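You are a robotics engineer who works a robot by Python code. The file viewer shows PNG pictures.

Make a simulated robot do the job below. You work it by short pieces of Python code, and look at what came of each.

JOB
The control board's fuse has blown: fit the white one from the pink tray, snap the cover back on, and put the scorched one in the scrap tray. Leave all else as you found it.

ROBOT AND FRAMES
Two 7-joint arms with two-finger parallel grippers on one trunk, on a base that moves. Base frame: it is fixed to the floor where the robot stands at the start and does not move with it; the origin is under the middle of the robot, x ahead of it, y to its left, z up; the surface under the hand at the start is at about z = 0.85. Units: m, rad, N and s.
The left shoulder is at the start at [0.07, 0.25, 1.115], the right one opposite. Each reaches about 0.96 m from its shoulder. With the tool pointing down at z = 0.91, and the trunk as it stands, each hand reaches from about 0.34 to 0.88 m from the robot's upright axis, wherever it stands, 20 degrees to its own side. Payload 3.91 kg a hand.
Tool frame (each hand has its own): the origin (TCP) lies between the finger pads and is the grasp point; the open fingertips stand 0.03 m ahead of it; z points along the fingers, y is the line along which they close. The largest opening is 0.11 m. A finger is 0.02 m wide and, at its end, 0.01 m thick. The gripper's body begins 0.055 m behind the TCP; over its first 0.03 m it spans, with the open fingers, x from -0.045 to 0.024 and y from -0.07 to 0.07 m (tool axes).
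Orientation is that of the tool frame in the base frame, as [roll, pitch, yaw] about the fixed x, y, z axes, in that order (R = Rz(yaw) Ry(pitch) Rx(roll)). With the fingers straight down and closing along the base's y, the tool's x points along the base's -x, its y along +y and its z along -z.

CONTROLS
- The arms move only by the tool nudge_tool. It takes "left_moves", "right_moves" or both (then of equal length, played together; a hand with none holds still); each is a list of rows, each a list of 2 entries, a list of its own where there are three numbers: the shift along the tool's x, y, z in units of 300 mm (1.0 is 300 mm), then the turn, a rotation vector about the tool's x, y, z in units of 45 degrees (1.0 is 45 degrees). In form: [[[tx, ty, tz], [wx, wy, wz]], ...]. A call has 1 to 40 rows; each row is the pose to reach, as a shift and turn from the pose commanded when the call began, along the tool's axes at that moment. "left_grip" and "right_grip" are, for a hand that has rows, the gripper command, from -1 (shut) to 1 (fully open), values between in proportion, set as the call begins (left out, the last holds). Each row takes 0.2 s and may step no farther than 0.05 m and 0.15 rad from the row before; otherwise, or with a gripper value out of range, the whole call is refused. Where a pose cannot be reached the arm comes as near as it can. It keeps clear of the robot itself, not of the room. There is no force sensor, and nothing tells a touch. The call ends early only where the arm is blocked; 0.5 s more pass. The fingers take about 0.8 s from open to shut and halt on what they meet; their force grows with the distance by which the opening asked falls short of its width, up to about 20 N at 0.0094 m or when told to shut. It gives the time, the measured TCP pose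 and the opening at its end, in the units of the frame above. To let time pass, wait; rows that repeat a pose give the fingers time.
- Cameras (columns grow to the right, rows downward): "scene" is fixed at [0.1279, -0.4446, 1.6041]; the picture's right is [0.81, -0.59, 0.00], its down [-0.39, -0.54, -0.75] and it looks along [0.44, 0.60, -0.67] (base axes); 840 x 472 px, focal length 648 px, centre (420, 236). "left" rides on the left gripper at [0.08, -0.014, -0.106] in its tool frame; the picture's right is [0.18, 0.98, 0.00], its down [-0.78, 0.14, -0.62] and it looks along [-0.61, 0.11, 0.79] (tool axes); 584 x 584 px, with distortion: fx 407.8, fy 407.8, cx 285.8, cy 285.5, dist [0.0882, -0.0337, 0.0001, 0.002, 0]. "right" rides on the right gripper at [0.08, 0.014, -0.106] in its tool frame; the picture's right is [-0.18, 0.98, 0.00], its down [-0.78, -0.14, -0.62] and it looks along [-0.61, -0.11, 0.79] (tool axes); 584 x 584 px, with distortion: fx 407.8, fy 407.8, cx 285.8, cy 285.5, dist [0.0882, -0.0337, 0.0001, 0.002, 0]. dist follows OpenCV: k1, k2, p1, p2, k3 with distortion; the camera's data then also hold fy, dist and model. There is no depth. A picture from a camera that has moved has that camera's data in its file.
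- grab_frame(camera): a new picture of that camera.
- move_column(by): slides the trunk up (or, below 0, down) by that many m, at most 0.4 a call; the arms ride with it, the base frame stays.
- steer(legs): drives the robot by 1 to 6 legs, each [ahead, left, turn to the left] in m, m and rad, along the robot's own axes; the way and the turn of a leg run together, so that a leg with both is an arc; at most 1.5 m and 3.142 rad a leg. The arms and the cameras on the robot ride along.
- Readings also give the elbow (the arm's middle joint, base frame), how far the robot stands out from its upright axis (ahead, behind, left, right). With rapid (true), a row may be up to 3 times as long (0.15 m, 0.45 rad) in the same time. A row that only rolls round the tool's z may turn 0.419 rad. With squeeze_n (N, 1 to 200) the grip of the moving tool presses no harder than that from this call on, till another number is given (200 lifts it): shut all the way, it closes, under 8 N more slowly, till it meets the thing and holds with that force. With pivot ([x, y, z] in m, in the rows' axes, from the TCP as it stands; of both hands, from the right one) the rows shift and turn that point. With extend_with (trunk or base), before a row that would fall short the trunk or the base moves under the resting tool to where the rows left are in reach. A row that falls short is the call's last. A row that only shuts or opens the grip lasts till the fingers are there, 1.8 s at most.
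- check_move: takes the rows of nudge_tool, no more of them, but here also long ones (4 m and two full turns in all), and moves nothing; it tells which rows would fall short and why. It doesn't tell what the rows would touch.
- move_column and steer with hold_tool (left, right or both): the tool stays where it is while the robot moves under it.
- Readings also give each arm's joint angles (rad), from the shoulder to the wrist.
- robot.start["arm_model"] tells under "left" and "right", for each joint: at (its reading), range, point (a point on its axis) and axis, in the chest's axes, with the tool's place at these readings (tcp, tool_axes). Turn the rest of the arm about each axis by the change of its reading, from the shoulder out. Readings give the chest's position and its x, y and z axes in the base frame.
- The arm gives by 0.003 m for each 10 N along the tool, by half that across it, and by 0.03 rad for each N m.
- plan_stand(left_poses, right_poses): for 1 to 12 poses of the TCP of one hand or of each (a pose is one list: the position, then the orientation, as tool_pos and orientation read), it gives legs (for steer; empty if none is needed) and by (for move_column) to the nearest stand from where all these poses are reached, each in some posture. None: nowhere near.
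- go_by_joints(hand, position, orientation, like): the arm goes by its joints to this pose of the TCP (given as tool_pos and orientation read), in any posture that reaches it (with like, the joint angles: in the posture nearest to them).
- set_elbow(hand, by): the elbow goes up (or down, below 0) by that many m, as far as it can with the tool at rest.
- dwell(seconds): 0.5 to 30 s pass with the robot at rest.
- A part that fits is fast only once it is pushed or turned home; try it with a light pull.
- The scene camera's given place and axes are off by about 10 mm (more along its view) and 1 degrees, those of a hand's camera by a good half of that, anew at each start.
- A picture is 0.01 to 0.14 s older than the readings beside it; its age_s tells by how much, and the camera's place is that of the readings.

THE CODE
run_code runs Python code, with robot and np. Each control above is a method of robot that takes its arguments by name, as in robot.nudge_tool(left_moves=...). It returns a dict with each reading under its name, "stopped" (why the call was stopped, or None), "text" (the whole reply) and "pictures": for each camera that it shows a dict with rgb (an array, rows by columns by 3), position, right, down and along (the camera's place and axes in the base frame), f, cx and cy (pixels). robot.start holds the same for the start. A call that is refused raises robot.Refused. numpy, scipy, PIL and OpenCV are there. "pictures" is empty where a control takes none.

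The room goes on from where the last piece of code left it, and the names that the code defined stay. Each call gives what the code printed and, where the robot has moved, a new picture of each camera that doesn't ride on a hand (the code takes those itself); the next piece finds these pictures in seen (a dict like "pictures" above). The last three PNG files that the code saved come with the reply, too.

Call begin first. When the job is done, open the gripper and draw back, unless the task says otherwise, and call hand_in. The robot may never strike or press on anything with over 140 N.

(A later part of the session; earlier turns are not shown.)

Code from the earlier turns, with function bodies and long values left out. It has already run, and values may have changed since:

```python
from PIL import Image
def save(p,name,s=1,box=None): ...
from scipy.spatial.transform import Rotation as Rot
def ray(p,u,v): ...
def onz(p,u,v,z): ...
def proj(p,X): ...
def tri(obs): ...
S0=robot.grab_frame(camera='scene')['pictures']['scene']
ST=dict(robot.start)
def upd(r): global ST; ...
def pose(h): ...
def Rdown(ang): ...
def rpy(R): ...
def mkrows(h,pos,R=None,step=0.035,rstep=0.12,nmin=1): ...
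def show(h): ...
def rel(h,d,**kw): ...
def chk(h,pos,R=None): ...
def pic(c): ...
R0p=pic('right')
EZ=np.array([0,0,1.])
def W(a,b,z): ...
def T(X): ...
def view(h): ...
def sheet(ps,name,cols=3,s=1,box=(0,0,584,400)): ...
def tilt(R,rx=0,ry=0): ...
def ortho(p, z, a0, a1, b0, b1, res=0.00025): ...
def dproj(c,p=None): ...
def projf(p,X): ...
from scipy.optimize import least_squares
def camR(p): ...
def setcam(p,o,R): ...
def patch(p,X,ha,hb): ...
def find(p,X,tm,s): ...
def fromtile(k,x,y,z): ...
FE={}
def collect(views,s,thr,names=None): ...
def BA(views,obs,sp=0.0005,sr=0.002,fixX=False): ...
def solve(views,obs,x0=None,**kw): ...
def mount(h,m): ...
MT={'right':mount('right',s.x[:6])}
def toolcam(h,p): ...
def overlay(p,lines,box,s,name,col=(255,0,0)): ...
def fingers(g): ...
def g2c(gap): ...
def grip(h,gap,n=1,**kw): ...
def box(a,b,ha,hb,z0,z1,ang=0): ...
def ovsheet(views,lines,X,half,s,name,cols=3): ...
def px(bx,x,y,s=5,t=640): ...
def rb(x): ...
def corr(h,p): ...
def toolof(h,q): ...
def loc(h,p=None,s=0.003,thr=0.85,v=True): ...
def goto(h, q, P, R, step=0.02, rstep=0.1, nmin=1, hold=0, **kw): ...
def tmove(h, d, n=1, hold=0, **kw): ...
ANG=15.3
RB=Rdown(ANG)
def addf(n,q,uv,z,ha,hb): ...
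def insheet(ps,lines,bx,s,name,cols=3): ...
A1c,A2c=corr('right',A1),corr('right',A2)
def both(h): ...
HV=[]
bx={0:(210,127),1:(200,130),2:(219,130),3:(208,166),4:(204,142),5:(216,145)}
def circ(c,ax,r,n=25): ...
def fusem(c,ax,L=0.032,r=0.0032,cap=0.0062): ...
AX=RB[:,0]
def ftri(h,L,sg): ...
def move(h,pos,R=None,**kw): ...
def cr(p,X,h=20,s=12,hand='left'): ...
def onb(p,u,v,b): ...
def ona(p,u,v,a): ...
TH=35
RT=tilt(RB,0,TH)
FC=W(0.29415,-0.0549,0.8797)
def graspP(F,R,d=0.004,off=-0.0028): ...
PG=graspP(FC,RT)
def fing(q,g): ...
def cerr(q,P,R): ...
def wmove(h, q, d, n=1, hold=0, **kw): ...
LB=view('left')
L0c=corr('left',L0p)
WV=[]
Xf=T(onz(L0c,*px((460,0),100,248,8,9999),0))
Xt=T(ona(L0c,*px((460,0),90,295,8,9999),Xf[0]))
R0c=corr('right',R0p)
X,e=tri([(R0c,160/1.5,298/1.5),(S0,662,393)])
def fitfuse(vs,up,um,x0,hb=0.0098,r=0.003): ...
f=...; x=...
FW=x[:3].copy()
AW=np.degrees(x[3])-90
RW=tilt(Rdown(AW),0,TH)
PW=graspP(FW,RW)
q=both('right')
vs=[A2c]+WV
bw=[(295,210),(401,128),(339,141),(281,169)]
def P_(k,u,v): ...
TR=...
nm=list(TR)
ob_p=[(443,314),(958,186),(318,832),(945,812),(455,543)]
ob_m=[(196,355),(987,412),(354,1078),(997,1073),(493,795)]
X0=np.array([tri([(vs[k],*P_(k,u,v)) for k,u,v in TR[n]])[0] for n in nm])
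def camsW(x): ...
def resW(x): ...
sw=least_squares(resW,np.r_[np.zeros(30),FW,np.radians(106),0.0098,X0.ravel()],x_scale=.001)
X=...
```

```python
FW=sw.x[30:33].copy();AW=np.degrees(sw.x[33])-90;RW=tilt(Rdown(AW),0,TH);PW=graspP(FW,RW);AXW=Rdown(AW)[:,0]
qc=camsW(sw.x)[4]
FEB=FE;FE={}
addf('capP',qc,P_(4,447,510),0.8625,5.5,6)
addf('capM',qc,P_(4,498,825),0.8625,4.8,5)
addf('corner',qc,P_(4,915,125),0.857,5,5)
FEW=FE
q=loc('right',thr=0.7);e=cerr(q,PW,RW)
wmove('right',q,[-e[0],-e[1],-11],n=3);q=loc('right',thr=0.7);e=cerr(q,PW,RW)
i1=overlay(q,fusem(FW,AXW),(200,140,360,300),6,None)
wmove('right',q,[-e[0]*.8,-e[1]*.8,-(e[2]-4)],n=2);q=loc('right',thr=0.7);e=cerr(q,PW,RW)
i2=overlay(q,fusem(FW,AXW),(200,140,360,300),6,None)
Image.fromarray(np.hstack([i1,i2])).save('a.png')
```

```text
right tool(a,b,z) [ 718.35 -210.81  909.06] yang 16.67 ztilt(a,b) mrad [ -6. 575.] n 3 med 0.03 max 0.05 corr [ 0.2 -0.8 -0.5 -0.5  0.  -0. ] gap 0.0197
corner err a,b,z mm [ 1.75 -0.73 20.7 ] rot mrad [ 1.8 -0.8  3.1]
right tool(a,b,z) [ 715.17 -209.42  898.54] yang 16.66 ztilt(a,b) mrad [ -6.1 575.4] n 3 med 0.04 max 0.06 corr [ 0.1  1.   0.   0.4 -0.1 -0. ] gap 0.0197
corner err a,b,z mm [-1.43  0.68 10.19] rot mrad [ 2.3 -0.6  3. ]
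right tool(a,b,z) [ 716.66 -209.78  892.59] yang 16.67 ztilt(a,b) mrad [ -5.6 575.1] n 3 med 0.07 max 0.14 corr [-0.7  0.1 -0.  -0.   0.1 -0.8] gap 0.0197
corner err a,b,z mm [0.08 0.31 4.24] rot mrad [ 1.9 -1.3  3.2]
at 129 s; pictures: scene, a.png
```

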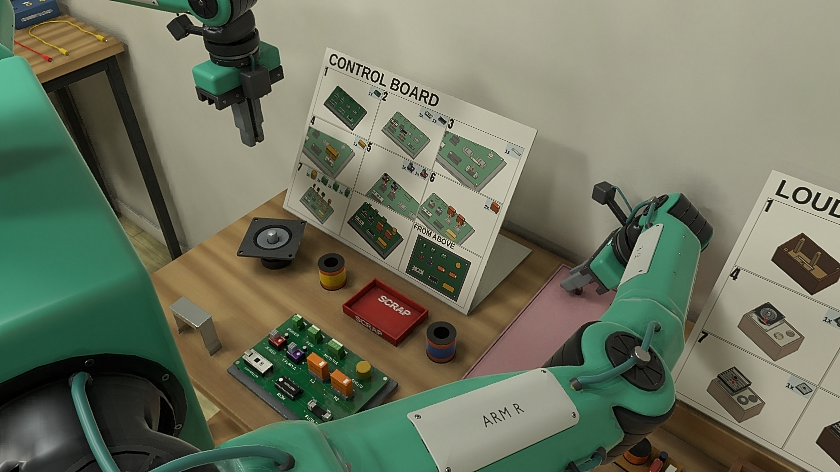

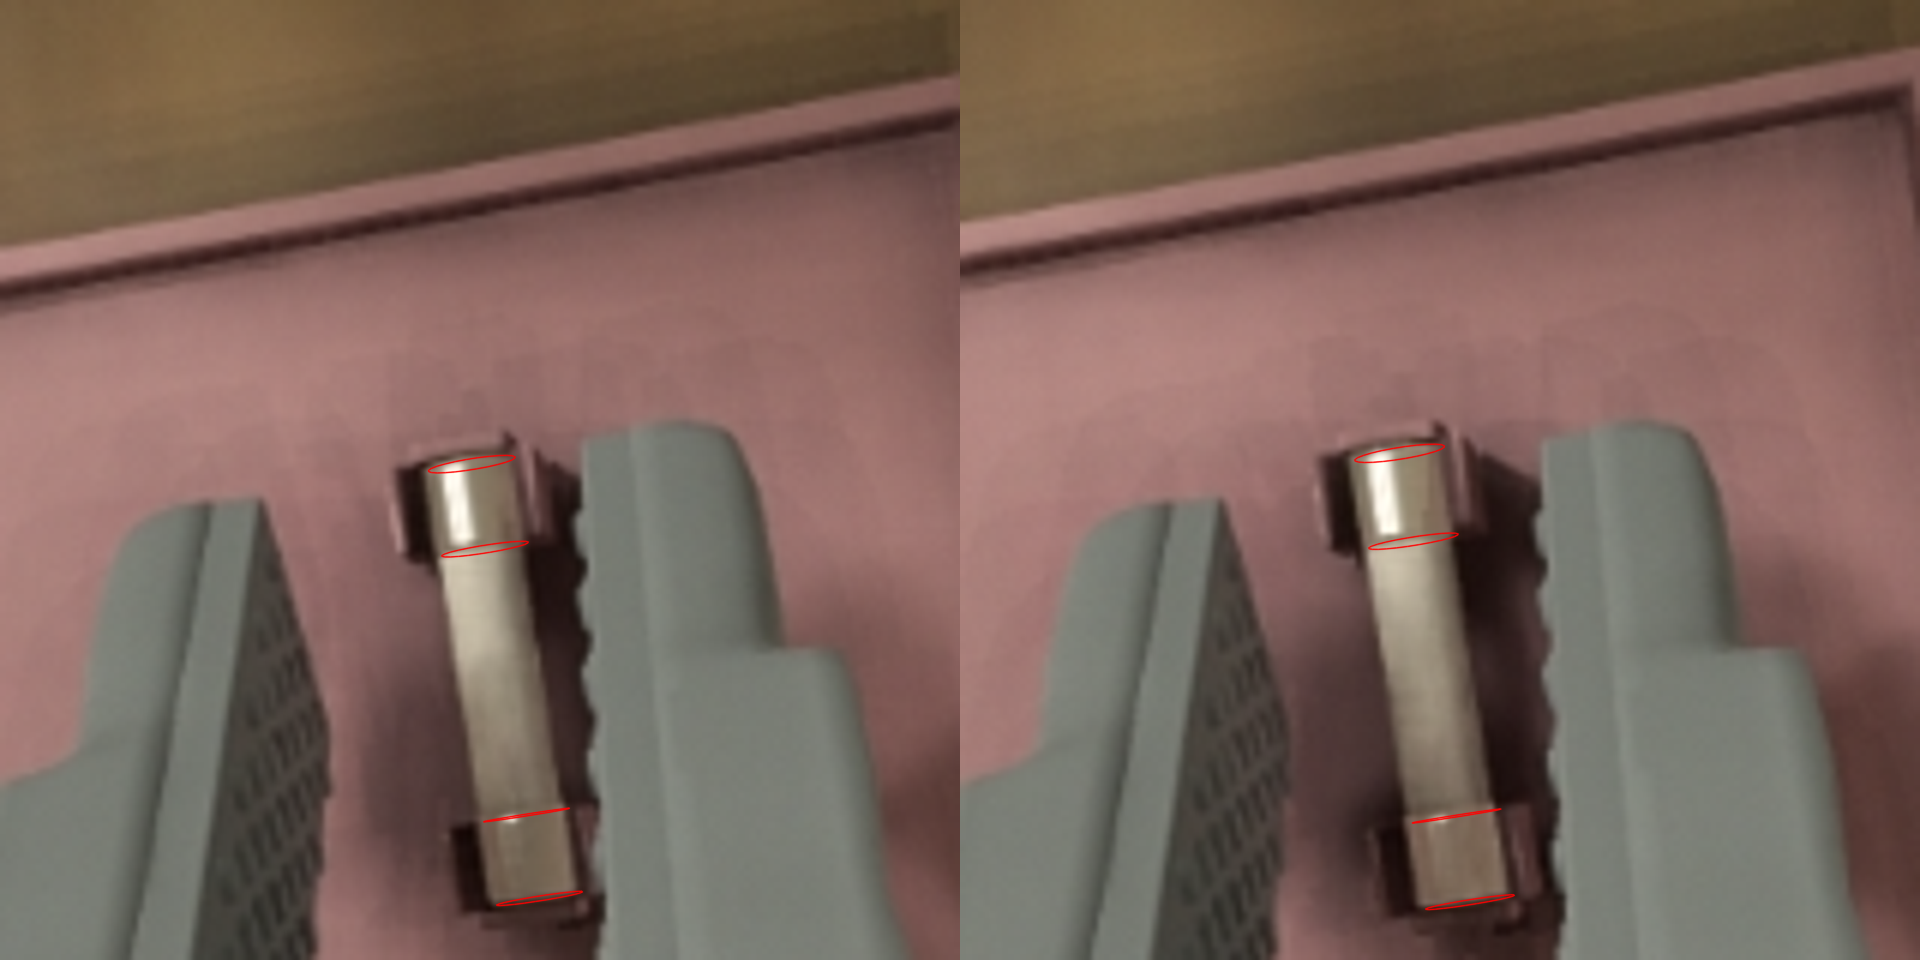

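```python
wmove('right',q,[-e[0]*.8,-e[1]*.8,-e[2]],n=2);q=loc('right',thr=0.7);e=cerr(q,PW,RW);print(T(q['tp']))
overlay(q,fusem(FW,AXW),(200,140,360,300),6,'a.png');
```

```text
right tool(a,b,z) [ 715.28 -210.03  888.1 ] yang 16.65 ztilt(a,b) mrad [ -5.7 574.6] n 3 med 0.15 max 0.21 corr [ 0.8  0.2 -0.  -0.  -0.4 -2.1] gap 0.0197
corner err a,b,z mm [-1.32  0.03 -0.26] rot mrad [ 1.3 -1.   2.8]
[ 0.7153 -0.2106  0.89  ]
at 130 s; pictures: scene, a.png
```

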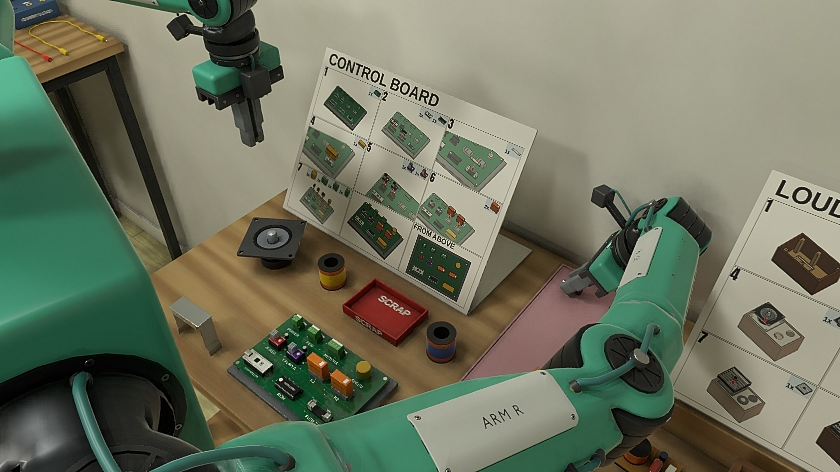

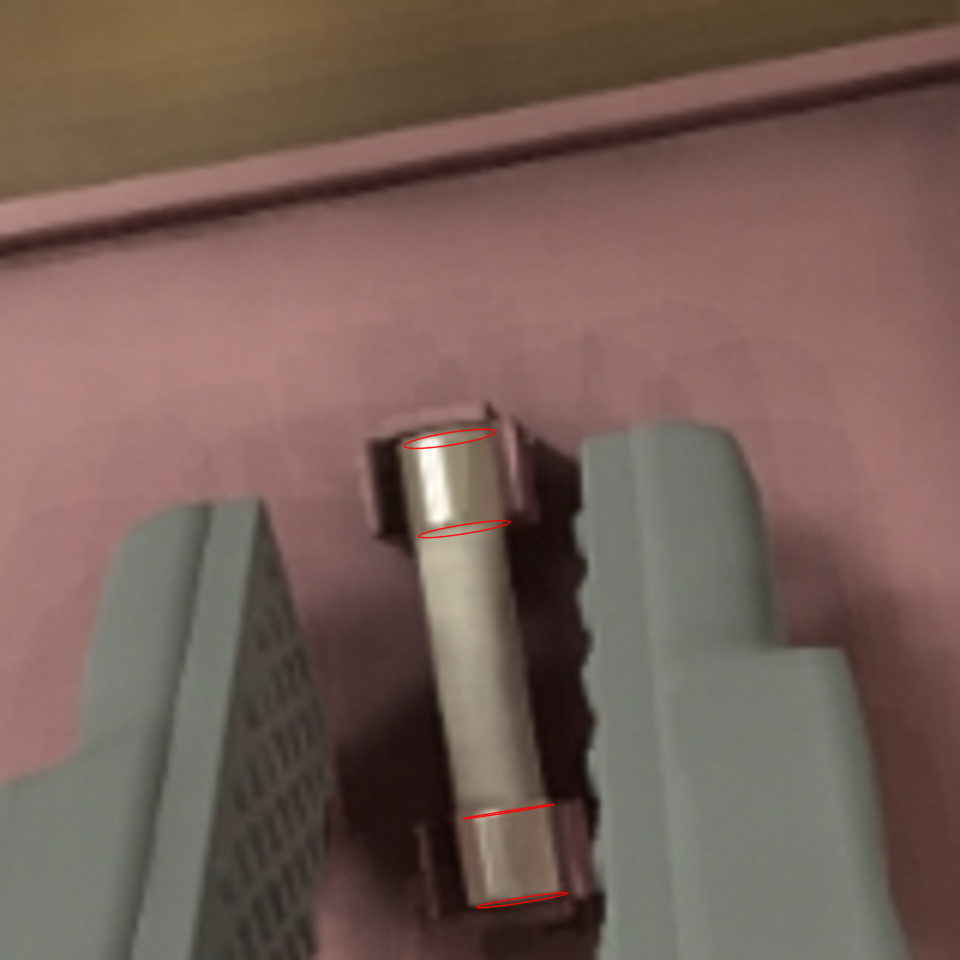

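```python
for i in range(3):
    if abs(e[0]+0.15)<0.5: break
    wmove('right',q,[-(e[0]+0.15)*.8,0,0]);q=loc('right',thr=0.7);e=cerr(q,PW,RW)
WO=q
grip('right',0.0,squeeze_n=16);WG=loc('right',thr=0.7,s=0.002)
insheet([WO,WG],fusem(FW,AXW),(220,170,340,300),7,'a.png',cols=2)
```

```text
right tool(a,b,z) [ 716.4  -210.26  887.72] yang 16.67 ztilt(a,b) mrad [ -5.7 576. ] n 3 med 0.11 max 0.20 corr [ 0.4 -0.1 -0.7 -0.3 -0.1 -1.4] gap 0.0197
corner err a,b,z mm [-0.19 -0.13 -0.62] rot mrad [ 3.1 -1.1  3.1]
gap 0.0052 None
right tool(a,b,z) [ 716.19 -209.3   889.34] yang 16.72 ztilt(a,b) mrad [ -8.  575.2] n 1 med 0.00 max 0.00 corr [0. 0. 0. 0. 0. 0.] gap 0.0052
at 132 s; pictures: scene, a.png
```

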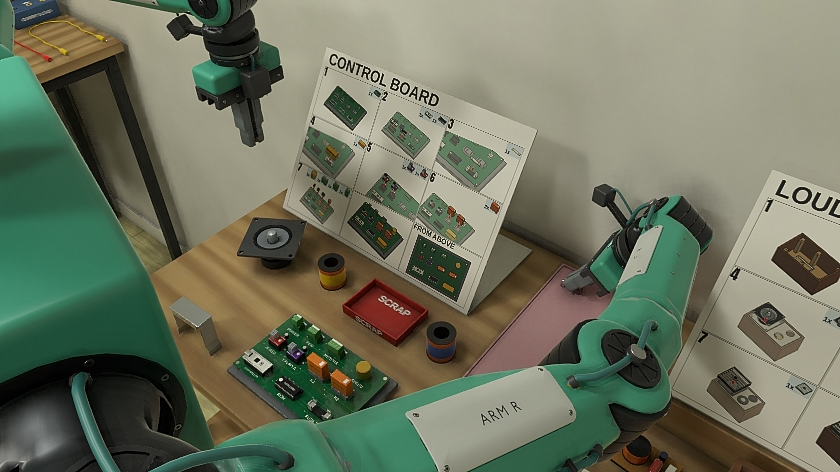

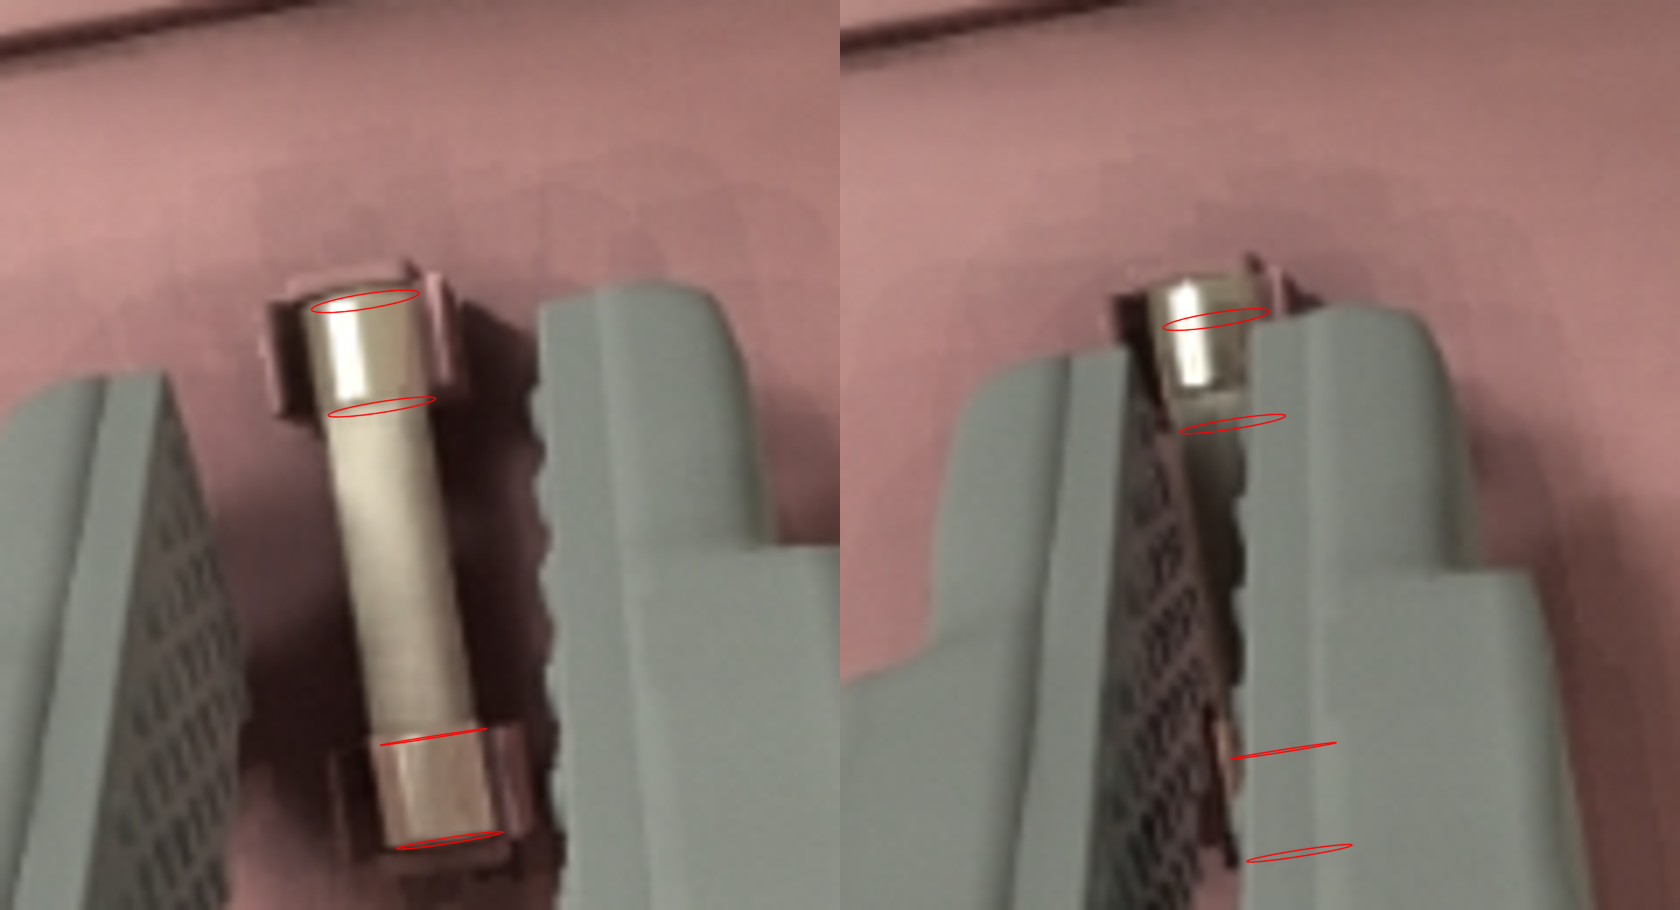

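```python
FE=FEB
PS=[WO,WG]
wmove('right',WO,[0,0,4],n=2);PS.append(both('right'))
wmove('right',WO,[0,0,16],n=3);PS.append(both('right'))
wmove('right',WO,[-40,0,40],n=3);PS.append(both('right'))
move('right',W(0.55,-0.21,1.02),RT);PS.append(both('right'))
insheet(PS,[],(230,190,330,310),6,'a.png',cols=3)
```

```text
cam [ 715.9 -211.1  891.7] read [ 715.6 -210.9  892.6] tilt [-12.  572.6] gap 0.0052
cam [ 717.5 -211.9  907.9] read [ 716.9 -211.4  907.5] tilt [ -7.3 572.4] gap 0.0052
cam [ 678.7 -211.2  948.3] read [ 679.1 -210.7  948.7] tilt [ -9.4 572. ] gap 0.0052
right pos [ 0.5848 -0.0514  1.0199] yang 15.40 z [-0.1473  0.5537 -0.8196] gap 0.0052 j [1.218, 0.593, -1.316, 1.639, -1.391, 1.234, -0.911] stopped None
cam [ 548.8 -211.1 1019. ] read [ 548.  -210.6 1019.9] tilt [ 11.7 574.6] gap 0.0052
at 137 s; pictures: scene, a.png
```

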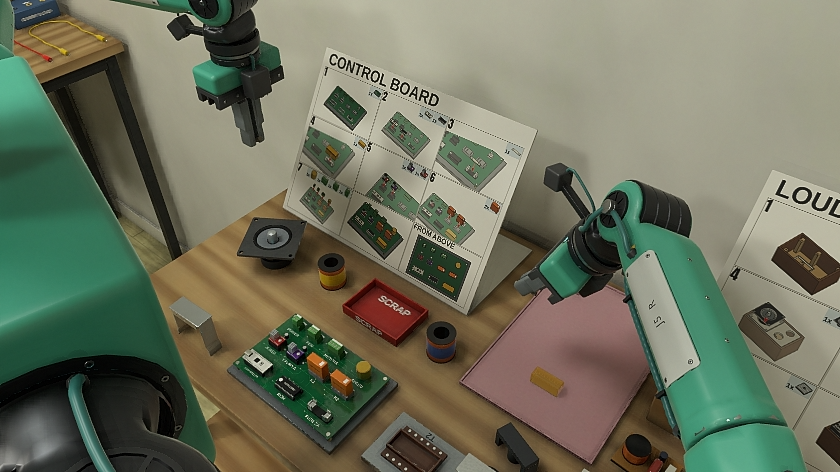

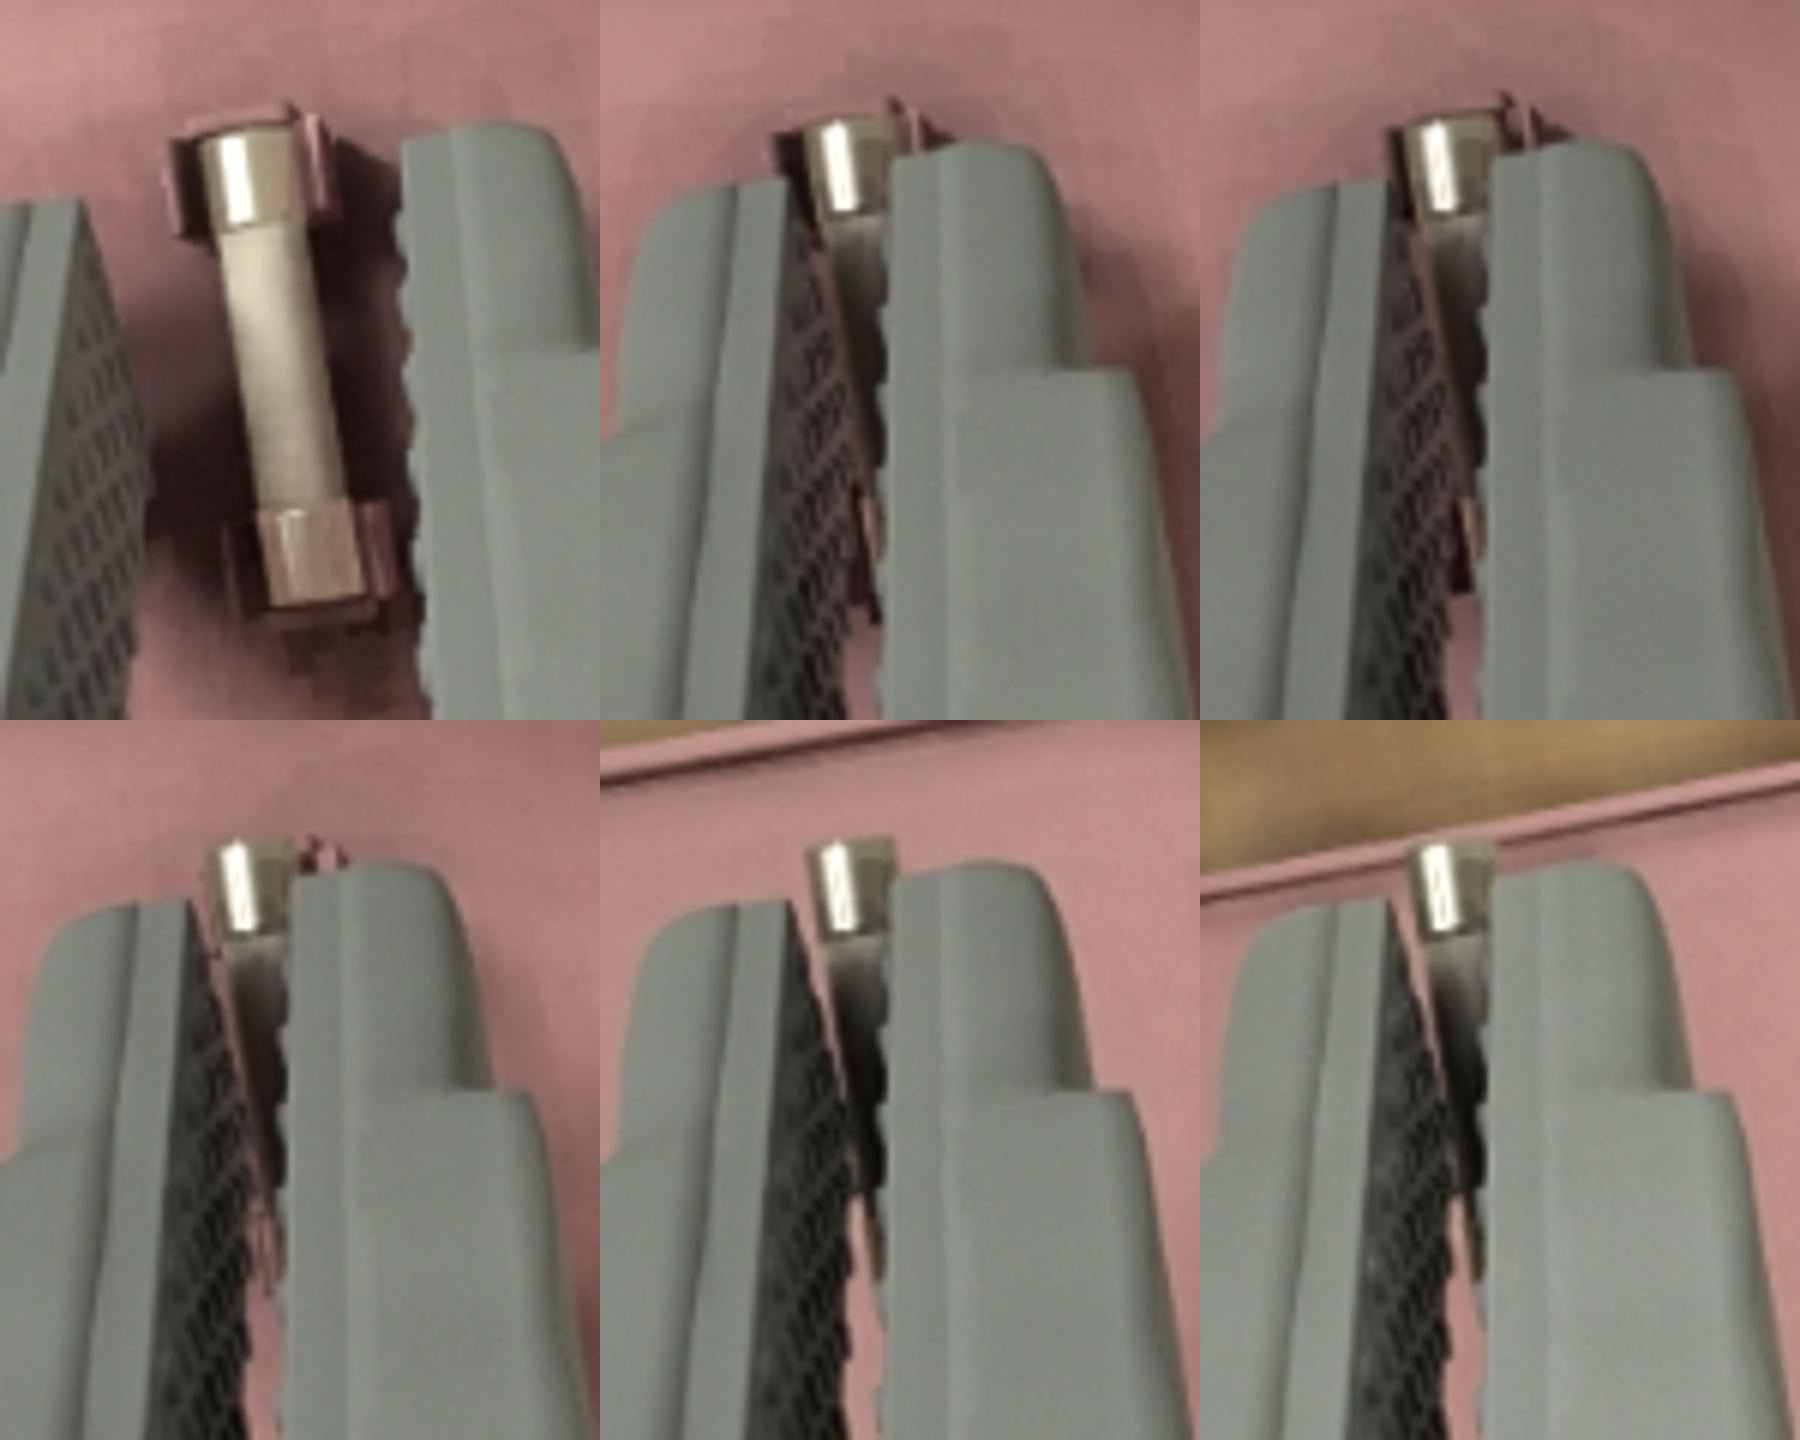

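```python
save(seen['scene'],'b.png',12,(500,262,560,312))
move('right',W(0.50,-0.17,1.05),Rdown(ANG+50)@Rot.from_rotvec(np.radians([0,TH,0])).as_matrix())
show('left')
qR=both('right')
Fw=qR['P']+qR['R']@np.array([-0.005,0,0.03]);print(T(Fw))
# left camera to look along the right tool's -y, from about 0.26 m
def lookpose(h,X,d,dist,up,uv=(286,110)):
    o,Rm=MT[h];q=toolcam(h,LB);_,rc=ray(q,*uv)
    d=d/np.linalg.norm(d)
    Rr,_=Rot.align_vectors([d,up],[rc,[1,0,0]],weights=[100,1]);R=Rr.as_matrix()
    return X-d*dist-R@o,R
print(T(qR['R'][:,1]))
for el in (20,35):
    d=-qR['R'][:,1]*np.cos(np.radians(el))-EZ*np.sin(np.radians(el))
    P,R=lookpose('left',Fw,d,0.27,EZ);print(el,T(P),T(R[:,2]),T(R[:,0]));chk('left',P,R)
```

```text
right pos [ 0.5262 -0.0255  1.0519] yang 65.12 z [-0.5228  0.242  -0.8173] gap 0.0052 j [1.302, 0.403, -1.349, 1.531, -1.208, 1.682, -1.553] stopped None
left pos [0.3886 0.3436 1.1218] yang 15.25 z [ 0.005  -0.0007 -1.    ] gap 0.0051 j [2.182, 1.356, -2.087, 2.367, 1.707, -1.536, -0.328] stopped None
cam [ 499.5 -169.6 1050.7] read [ 498.8 -169.6 1051.9] tilt [-436.5  376.2] gap 0.0052
[ 0.4895 -0.161   1.0233]
[ 0.6544  0.7562 -0.0014]
20 [ 0.5741 -0.0417  1.0288] [-0.6137 -0.7855 -0.08  ] [-0.0524 -0.0605  0.9968]
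every row is in reach
35 [ 0.5698 -0.0467  1.0666] [-0.5784 -0.7448 -0.3328] [-0.218  -0.252   0.9429]
every row is in reach
at 139 s; pictures: scene, b.png
```

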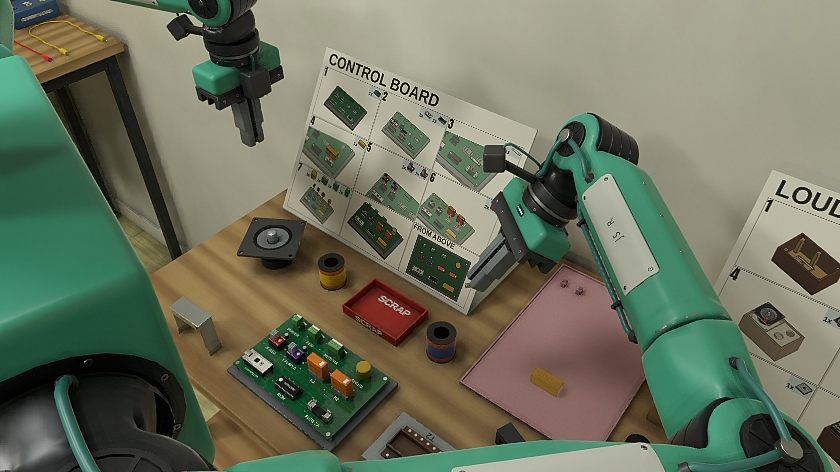

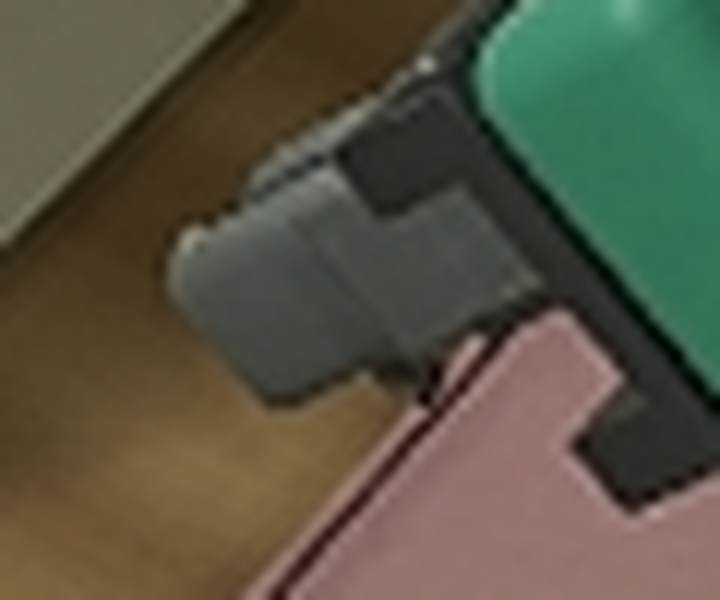

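```python
move('right',W(0.44,-0.17,1.08),Rdown(105))
qR=both('right');Fw=qR['P']+qR['R']@np.array([-0.005,0,0.03])
d=-qR['R'][:,1]*np.cos(np.radians(25))-EZ*np.sin(np.radians(25))
P,R=lookpose('left',Fw,d,0.25,EZ,uv=(286,130));print(T(P),T(R[:,2]),T(R[:,0]))
r=chk('left',P,R)
if 'every row' in r['text']:
    move('left',P,R);qL=both('left');qR=both('right')
    save(qL,'a.png',1.5)
    c=projf(qL,Fw)[0];bL=(int(c[0])-55,int(c[1])-55,int(c[0])+55,int(c[1])+55);print(bL)
    overlay(qL,fing(qR,0.0052),bL,9,'b.png')
```

```text
right pos [ 0.4695 -0.0417  1.079 ] yang 105.05 z [ 0.0013  0.003  -1.    ] gap 0.0052 j [1.442, 0.463, -1.435, 2.014, -1.648, 1.686, -1.866] stopped None
cam [ 441.  -170.4 1078.2] read [ 439.8 -169.5 1079. ] tilt [3.8 3.1] gap 0.0052
[ 0.4349 -0.0477  1.0625] [ 0.0422 -0.9906 -0.1301] [-0.0021 -0.1303  0.9915]
left hand would fall short: row 4, 5, 6, 7, 8, 9, 10, 11, 12, 13, 14, 15, 16, 17, 18, 19, 20, 21 (row 4: joint 4 at its end (1 is at the shoulder); short by 0.015 m and 0.157 rad; another posture of the arm reaches the last pose; with extend_with the robot looks for a place from which the rows are in reach)
at 141 s; pictures: scene
```

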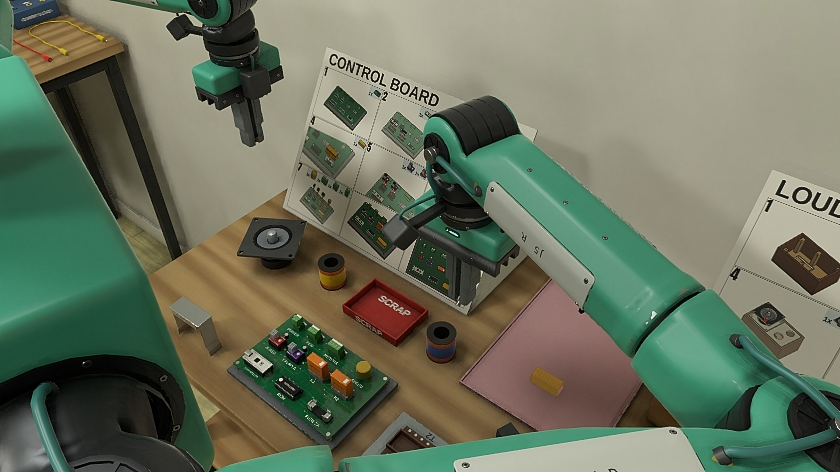

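```python
d=-qR['R'][:,1]*np.cos(np.radians(25))-EZ*np.sin(np.radians(25))
P,R=lookpose('left',Fw,d,0.25,-EZ,uv=(286,130));print(T(P),T(R[:,2]),T(R[:,0]))
r=chk('left',P,R)
print('left tip',T(P+R@[0,0,.032]),'left cam',T(P+R@MT['left'][0]),'right tcp',T(qR['P']))
```

```text
[ 0.4606 -0.0815  1.1344] [-0.0698 -0.7368 -0.6725] [ 0.0107  0.6735 -0.7391]
every row is in reach
left tip [ 0.4584 -0.1051  1.1129] left cam [0.4497 0.0559 1.1544] right tcp [ 0.441  -0.1704  1.0782]
at 141 s; pictures: scene
```

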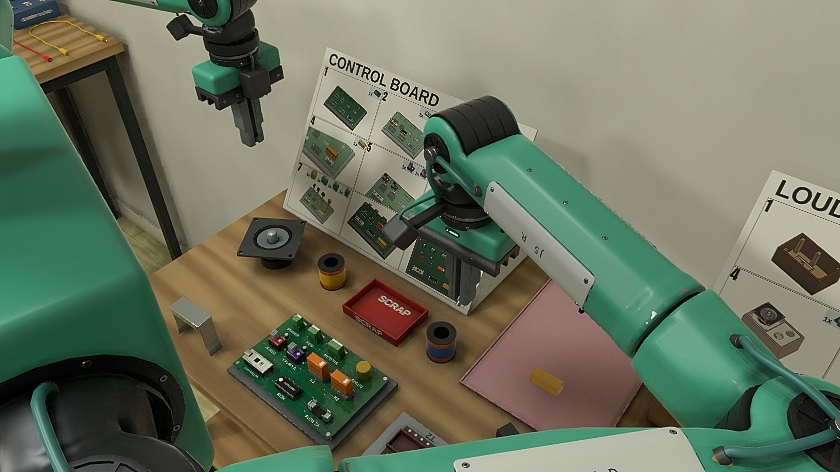

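```python
P,R=lookpose('left',Fw,d,0.29,-EZ,uv=(286,130))
move('left',P,R);qL=both('left');qR=both('right')
save(qL,'a.png',1.5)
c=projf(qL,Fw)[0];bL=(int(c[0])-45,int(c[1])-45,int(c[0])+45,int(c[1])+45);print(bL)
i1=overlay(qL,[],bL,10,None);i2=overlay(qL,fing(qR,0.0052),bL,10,None);Image.fromarray(np.hstack([i1,i2])).save('b.png')
```

```text
left pos [0.4568 0.0797 1.1493] yang 12.59 z [ 0.1377 -0.7293 -0.6702] gap 0.0051 j [1.888, 0.944, -1.918, 2.283, 1.773, -0.555, -0.112] stopped None
cam [ 462.9  -48.1 1148.9] read [ 461.1  -49.3 1149.3] tilt [ -70.2 -738.3] gap 0.0051
cam [ 441.  -170.9 1078. ] read [ 439.9 -170.  1078.9] tilt [2.5 4.2] gap 0.0052
(238, 82, 328, 172)
at 143 s; pictures: scene, a.png, b.png
```

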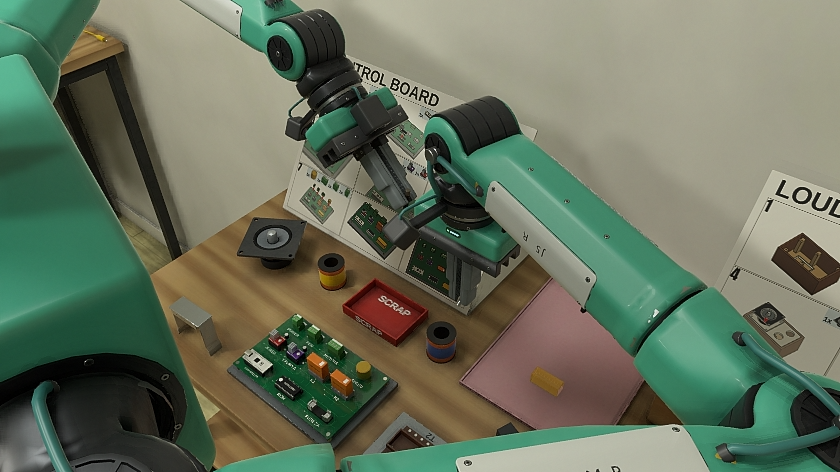

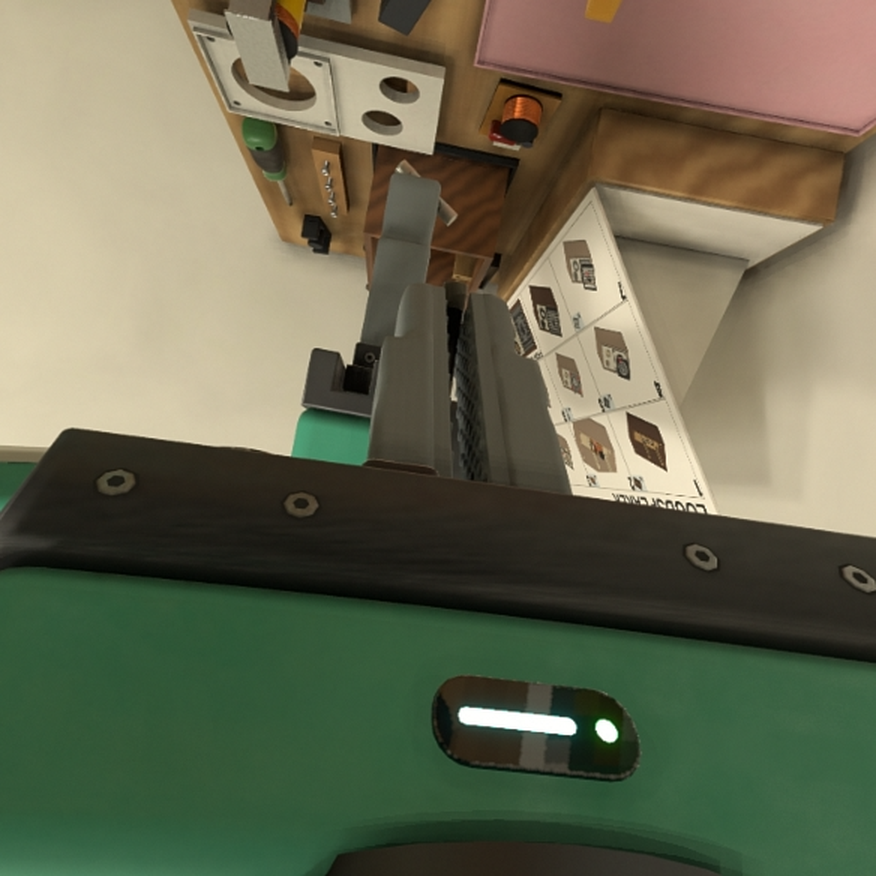

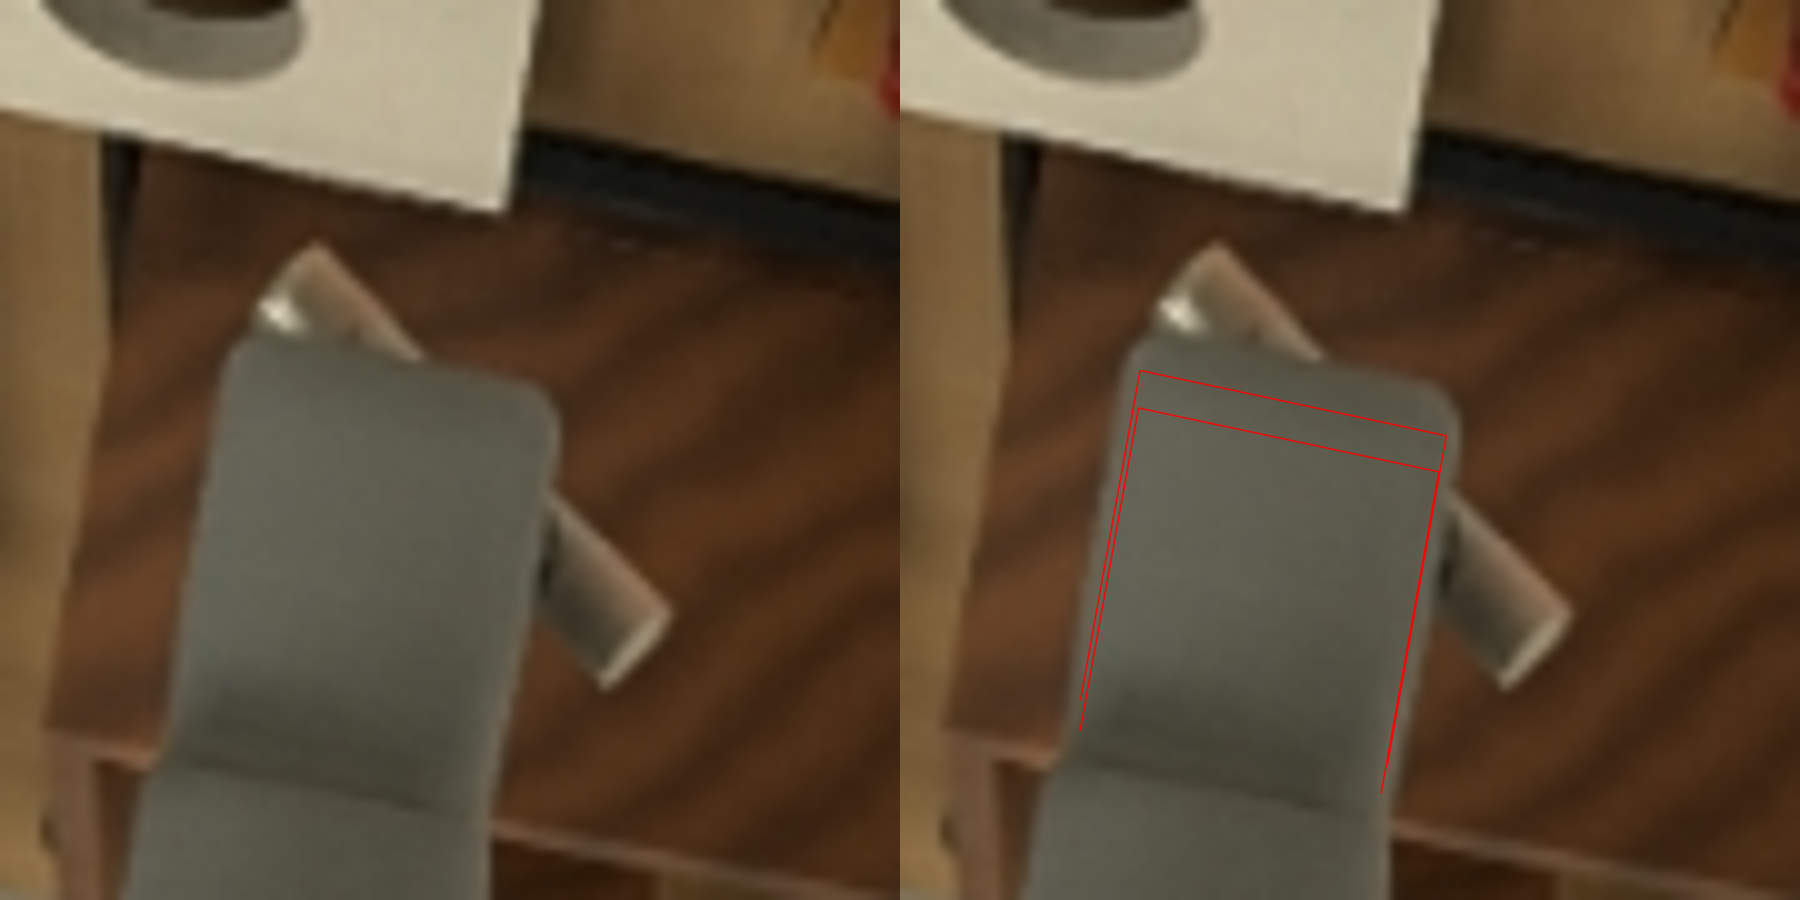

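```python
def intool(qc,qt,uv,y=0):
    o,d=ray(qc,*uv);o=qt['R'].T@(o-qt['P']);d=qt['R'].T@d;return o+d*(y-o[1])/d[1]
E=[intool(qL,qR,px(bL,u,v,10,9999)) for u,v in[(284,279),(638,651),(318,241),(673,612),(250,318),(604,690)]]
for x in E: print(np.round(x*1000,2))
for i in(0,2,4):
    dv=E[i]-E[i+1];print('ang',np.degrees(np.arctan2(dv[2],dv[0])),'len',np.linalg.norm(dv),'mid',(E[i]+E[i+1])/2*1000)
print('planned centre',RT.T@(FC-PG)*1000)
print('finger outer tip edge',[np.round(intool(qL,qR,px(bL,u,v,10,9999),y=0.0026+0.009)*1000,2) for u,v in[(270,331),(520,383),(215,450),(545,510)]])
# from the right hand's own camera: cap boundaries
qq=toolcam('right',qR);I=dict(P=np.zeros(3),R=np.eye(3))
move('left',W(0.47,0.22,1.12),RB)
save(qR,'a.png',10,(245,195,305,295))
```

```text
[ 8.4   0.   39.22]
[-18.41   0.    20.2 ]
[ 6.68  0.   42.12]
[-20.21   0.    23.17]
[10.1   0.   36.27]
[-16.68   0.    17.24]
ang 35.36815892006766 len 0.03287015513267852 mid [-5.0066  0.     29.7108]
ang 35.16912229043844 len 0.03288942142550595 mid [-6.7651  0.     32.6439]
ang 35.404975989206434 len 0.03284915129090007 mid [-3.2884  0.     26.7543]
planned centre [-5.4121 -0.     29.9294]
finger outer tip edge [array([ 8.  , 11.6 , 30.15]), array([-7.74, 11.6 , 30.25]), array([10.02, 11.6 , 22.19]), array([-10.65,  11.6 ,  22.79])]
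left pos [0.3924 0.3446 1.1219] yang 15.37 z [-0.0011  0.0018 -1.    ] gap 0.0051 j [2.19, 1.344, -2.101, 2.351, 1.717, -1.534, -0.335] stopped None
at 146 s; pictures: scene, a.png
```

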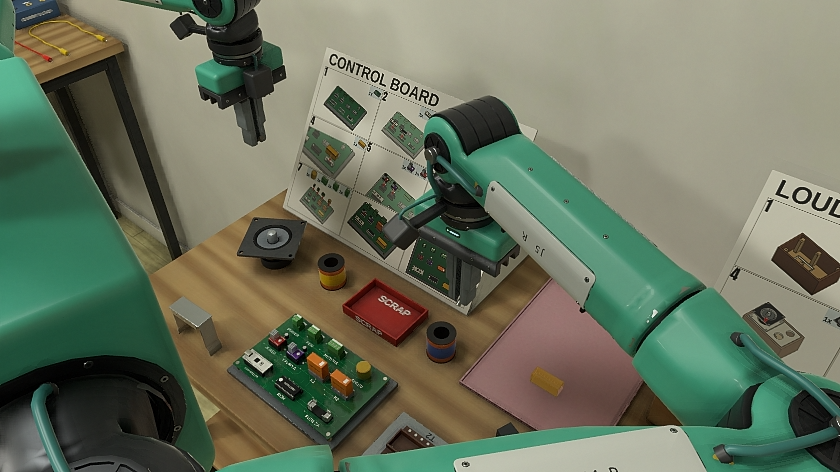

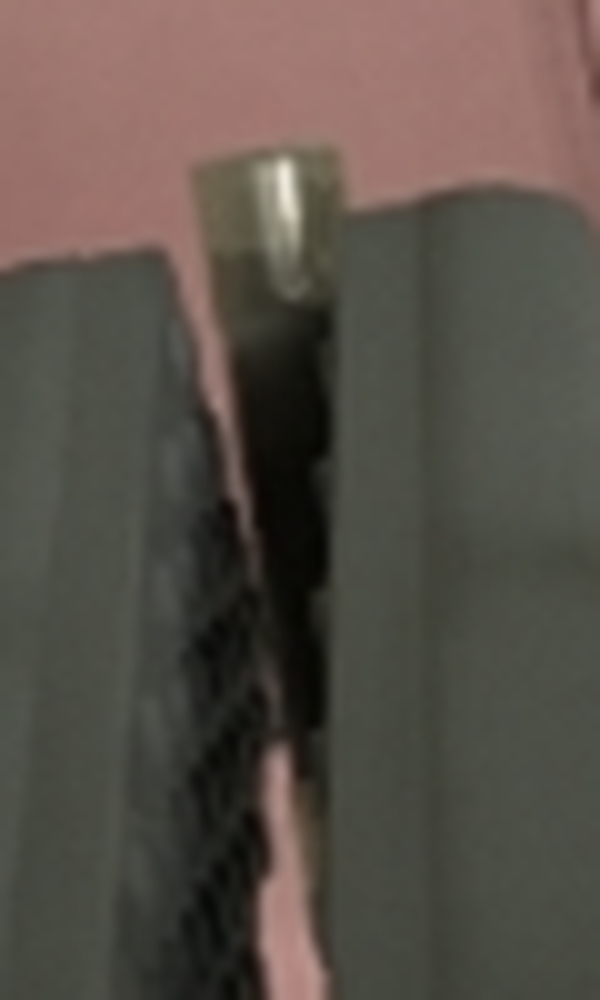

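```python
UA=np.array([np.cos(np.radians(35.2)),0,np.sin(np.radians(35.2))]);UU=np.array([UA[2],0,-UA[0]])  # along, up (tool axes)
FT0=np.array([-0.0052,0,0.0298])
def along(p,uv,up=0.0032):
    o,d=ray(toolcam('right',p),*uv);t=((FT0+UU*up-o)@UU)/(d@UU);X=o+t*d;return round((X-FT0)@UA*1000,2),round(X[1]*1000,2)
print('open',[along(WO,px((230,190),u,v,6,9999)) for u,v in[(248,124),(258,226),(305,506),(318,602)]])
print('held',[along(qR,px((245,195),u,v,10,9999)) for u,v in[(270,152),(285,302)]],[along(PS[4],px((230,190),u,v,6,9999)) for u,v in[(250,119),(255,217)]])
move('right',W(0.40,-0.12,1.04),Rdown(60)@Rot.from_rotvec(np.radians([0,20,0])).as_matrix())
move('right',W(0.30,-0.085,0.97),RT)
q=loc('right')
overlay(q,fusem(FC,AX),(160,100,420,360),3.5,'a.png');
```

```text
open [(np.float64(16.63), np.float64(0.43)), (np.float64(9.82), np.float64(0.0)), (np.float64(-9.3), np.float64(0.15)), (np.float64(-15.88), np.float64(-0.01))]
held [(np.float64(16.78), np.float64(0.71)), (np.float64(10.78), np.float64(0.35))] [(np.float64(16.93), np.float64(0.61)), (np.float64(10.45), np.float64(-0.1))]
right pos [ 0.4185 -0.0059  1.0381] yang 60.01 z [-0.2973  0.1709 -0.9394] gap 0.0052 j [1.286, 0.443, -1.398, 1.983, -1.478, 1.557, -1.098] stopped None
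right pos [0.3135 0.0005 0.9711] yang 15.26 z [-0.1497  0.553  -0.8196] gap 0.0052 j [0.953, 0.637, -1.438, 2.346, -1.97, 1.134, -0.225] stopped None
right tool(a,b,z) [301.76 -86.46 970.39] yang 15.26 ztilt(a,b) mrad [  9.9 571.8] n 15 med 0.09 max 0.24 corr [ 0.6 -1.1 -0.  -0.  -0.6 -0.9] gap 0.0052
at 150 s; pictures: scene, a.png
```

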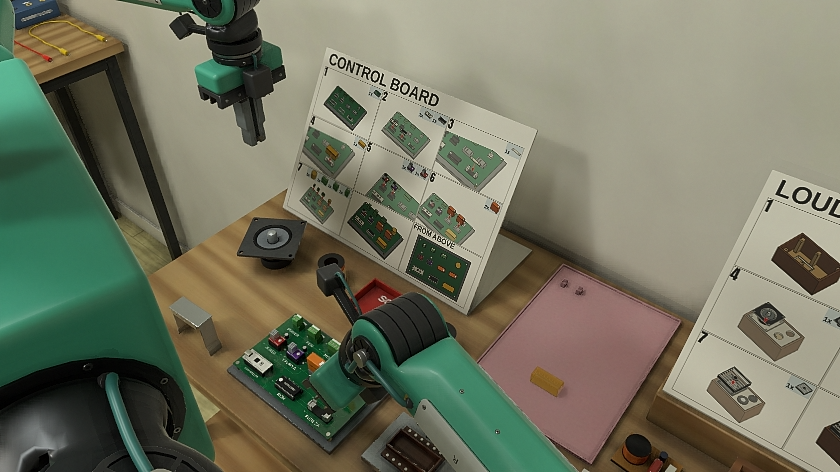

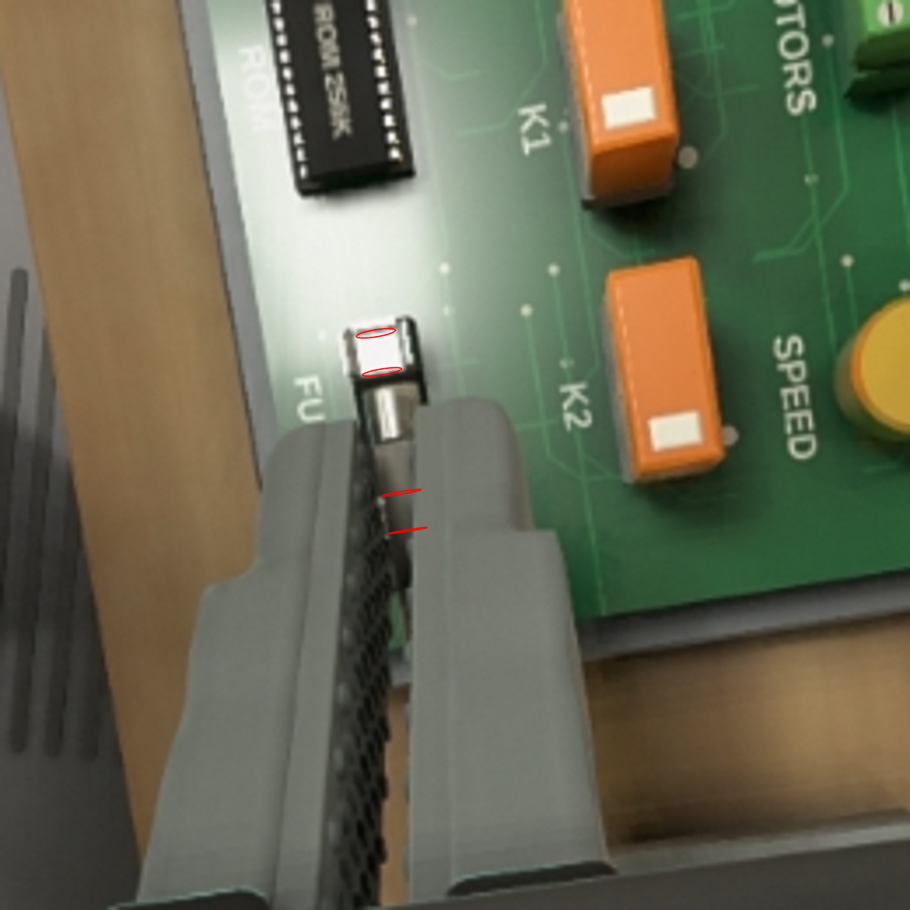

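```python
FT=FT0+0.0008*UA
RI=tilt(RB,0,35.2);PI=FC-RI@FT
def ferr(q):
    e=T(q['P']+q['R']@FT-FC)*1000;u=T(q['R']@UA)
    print('  fuse err a,b,z',np.round(e,2),'yaw err deg %.2f'%(np.degrees(np.arctan2(-u[0],u[1]))+0.7),'pitch %.2f'%np.degrees(np.arcsin(u[2])));return e
goto('right',q,PI+0.02*EZ,RI);q=loc('right');e=ferr(q)
wmove('right',q,[-e[0],-e[1],-(e[2]-11)],n=3);q=loc('right');e=ferr(q)
wmove('right',q,[-e[0]*.8,-e[1]*.8,-(e[2]-8)],n=2);q=loc('right');e=ferr(q)
overlay(q,fusem(FC,AX),(220,160,340,300),7,'a.png');
```

```text
right tool(a,b,z) [292.04 -68.07 927.2 ] yang 15.30 ztilt(a,b) mrad [  9.7 571.2] n 15 med 0.11 max 0.17 corr [ 0.9 -0.9 -1.  -0.3  0.   0.1] gap 0.0052
  fuse err a,b,z [-1.85  0.39 20.06] yaw err deg -0.00 pitch -0.36
right tool(a,b,z) [294.32 -68.46 918.55] yang 15.32 ztilt(a,b) mrad [  9.2 571.8] n 14 med 0.10 max 0.18 corr [ 0.9 -0.5 -1.4  0.  -1.1  0.4] gap 0.0052
  fuse err a,b,z [ 0.41  0.01 11.42] yaw err deg 0.02 pitch -0.32
right tool(a,b,z) [293.74 -68.45 913.97] yang 15.30 ztilt(a,b) mrad [ 10.1 571.1] n 14 med 0.09 max 0.16 corr [ 0.5 -1.  -0.7  0.4 -0.4  1.1] gap 0.0052
  fuse err a,b,z [-0.14  0.    6.83] yaw err deg 0.00 pitch -0.36
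at 152 s; pictures: scene, a.png
```

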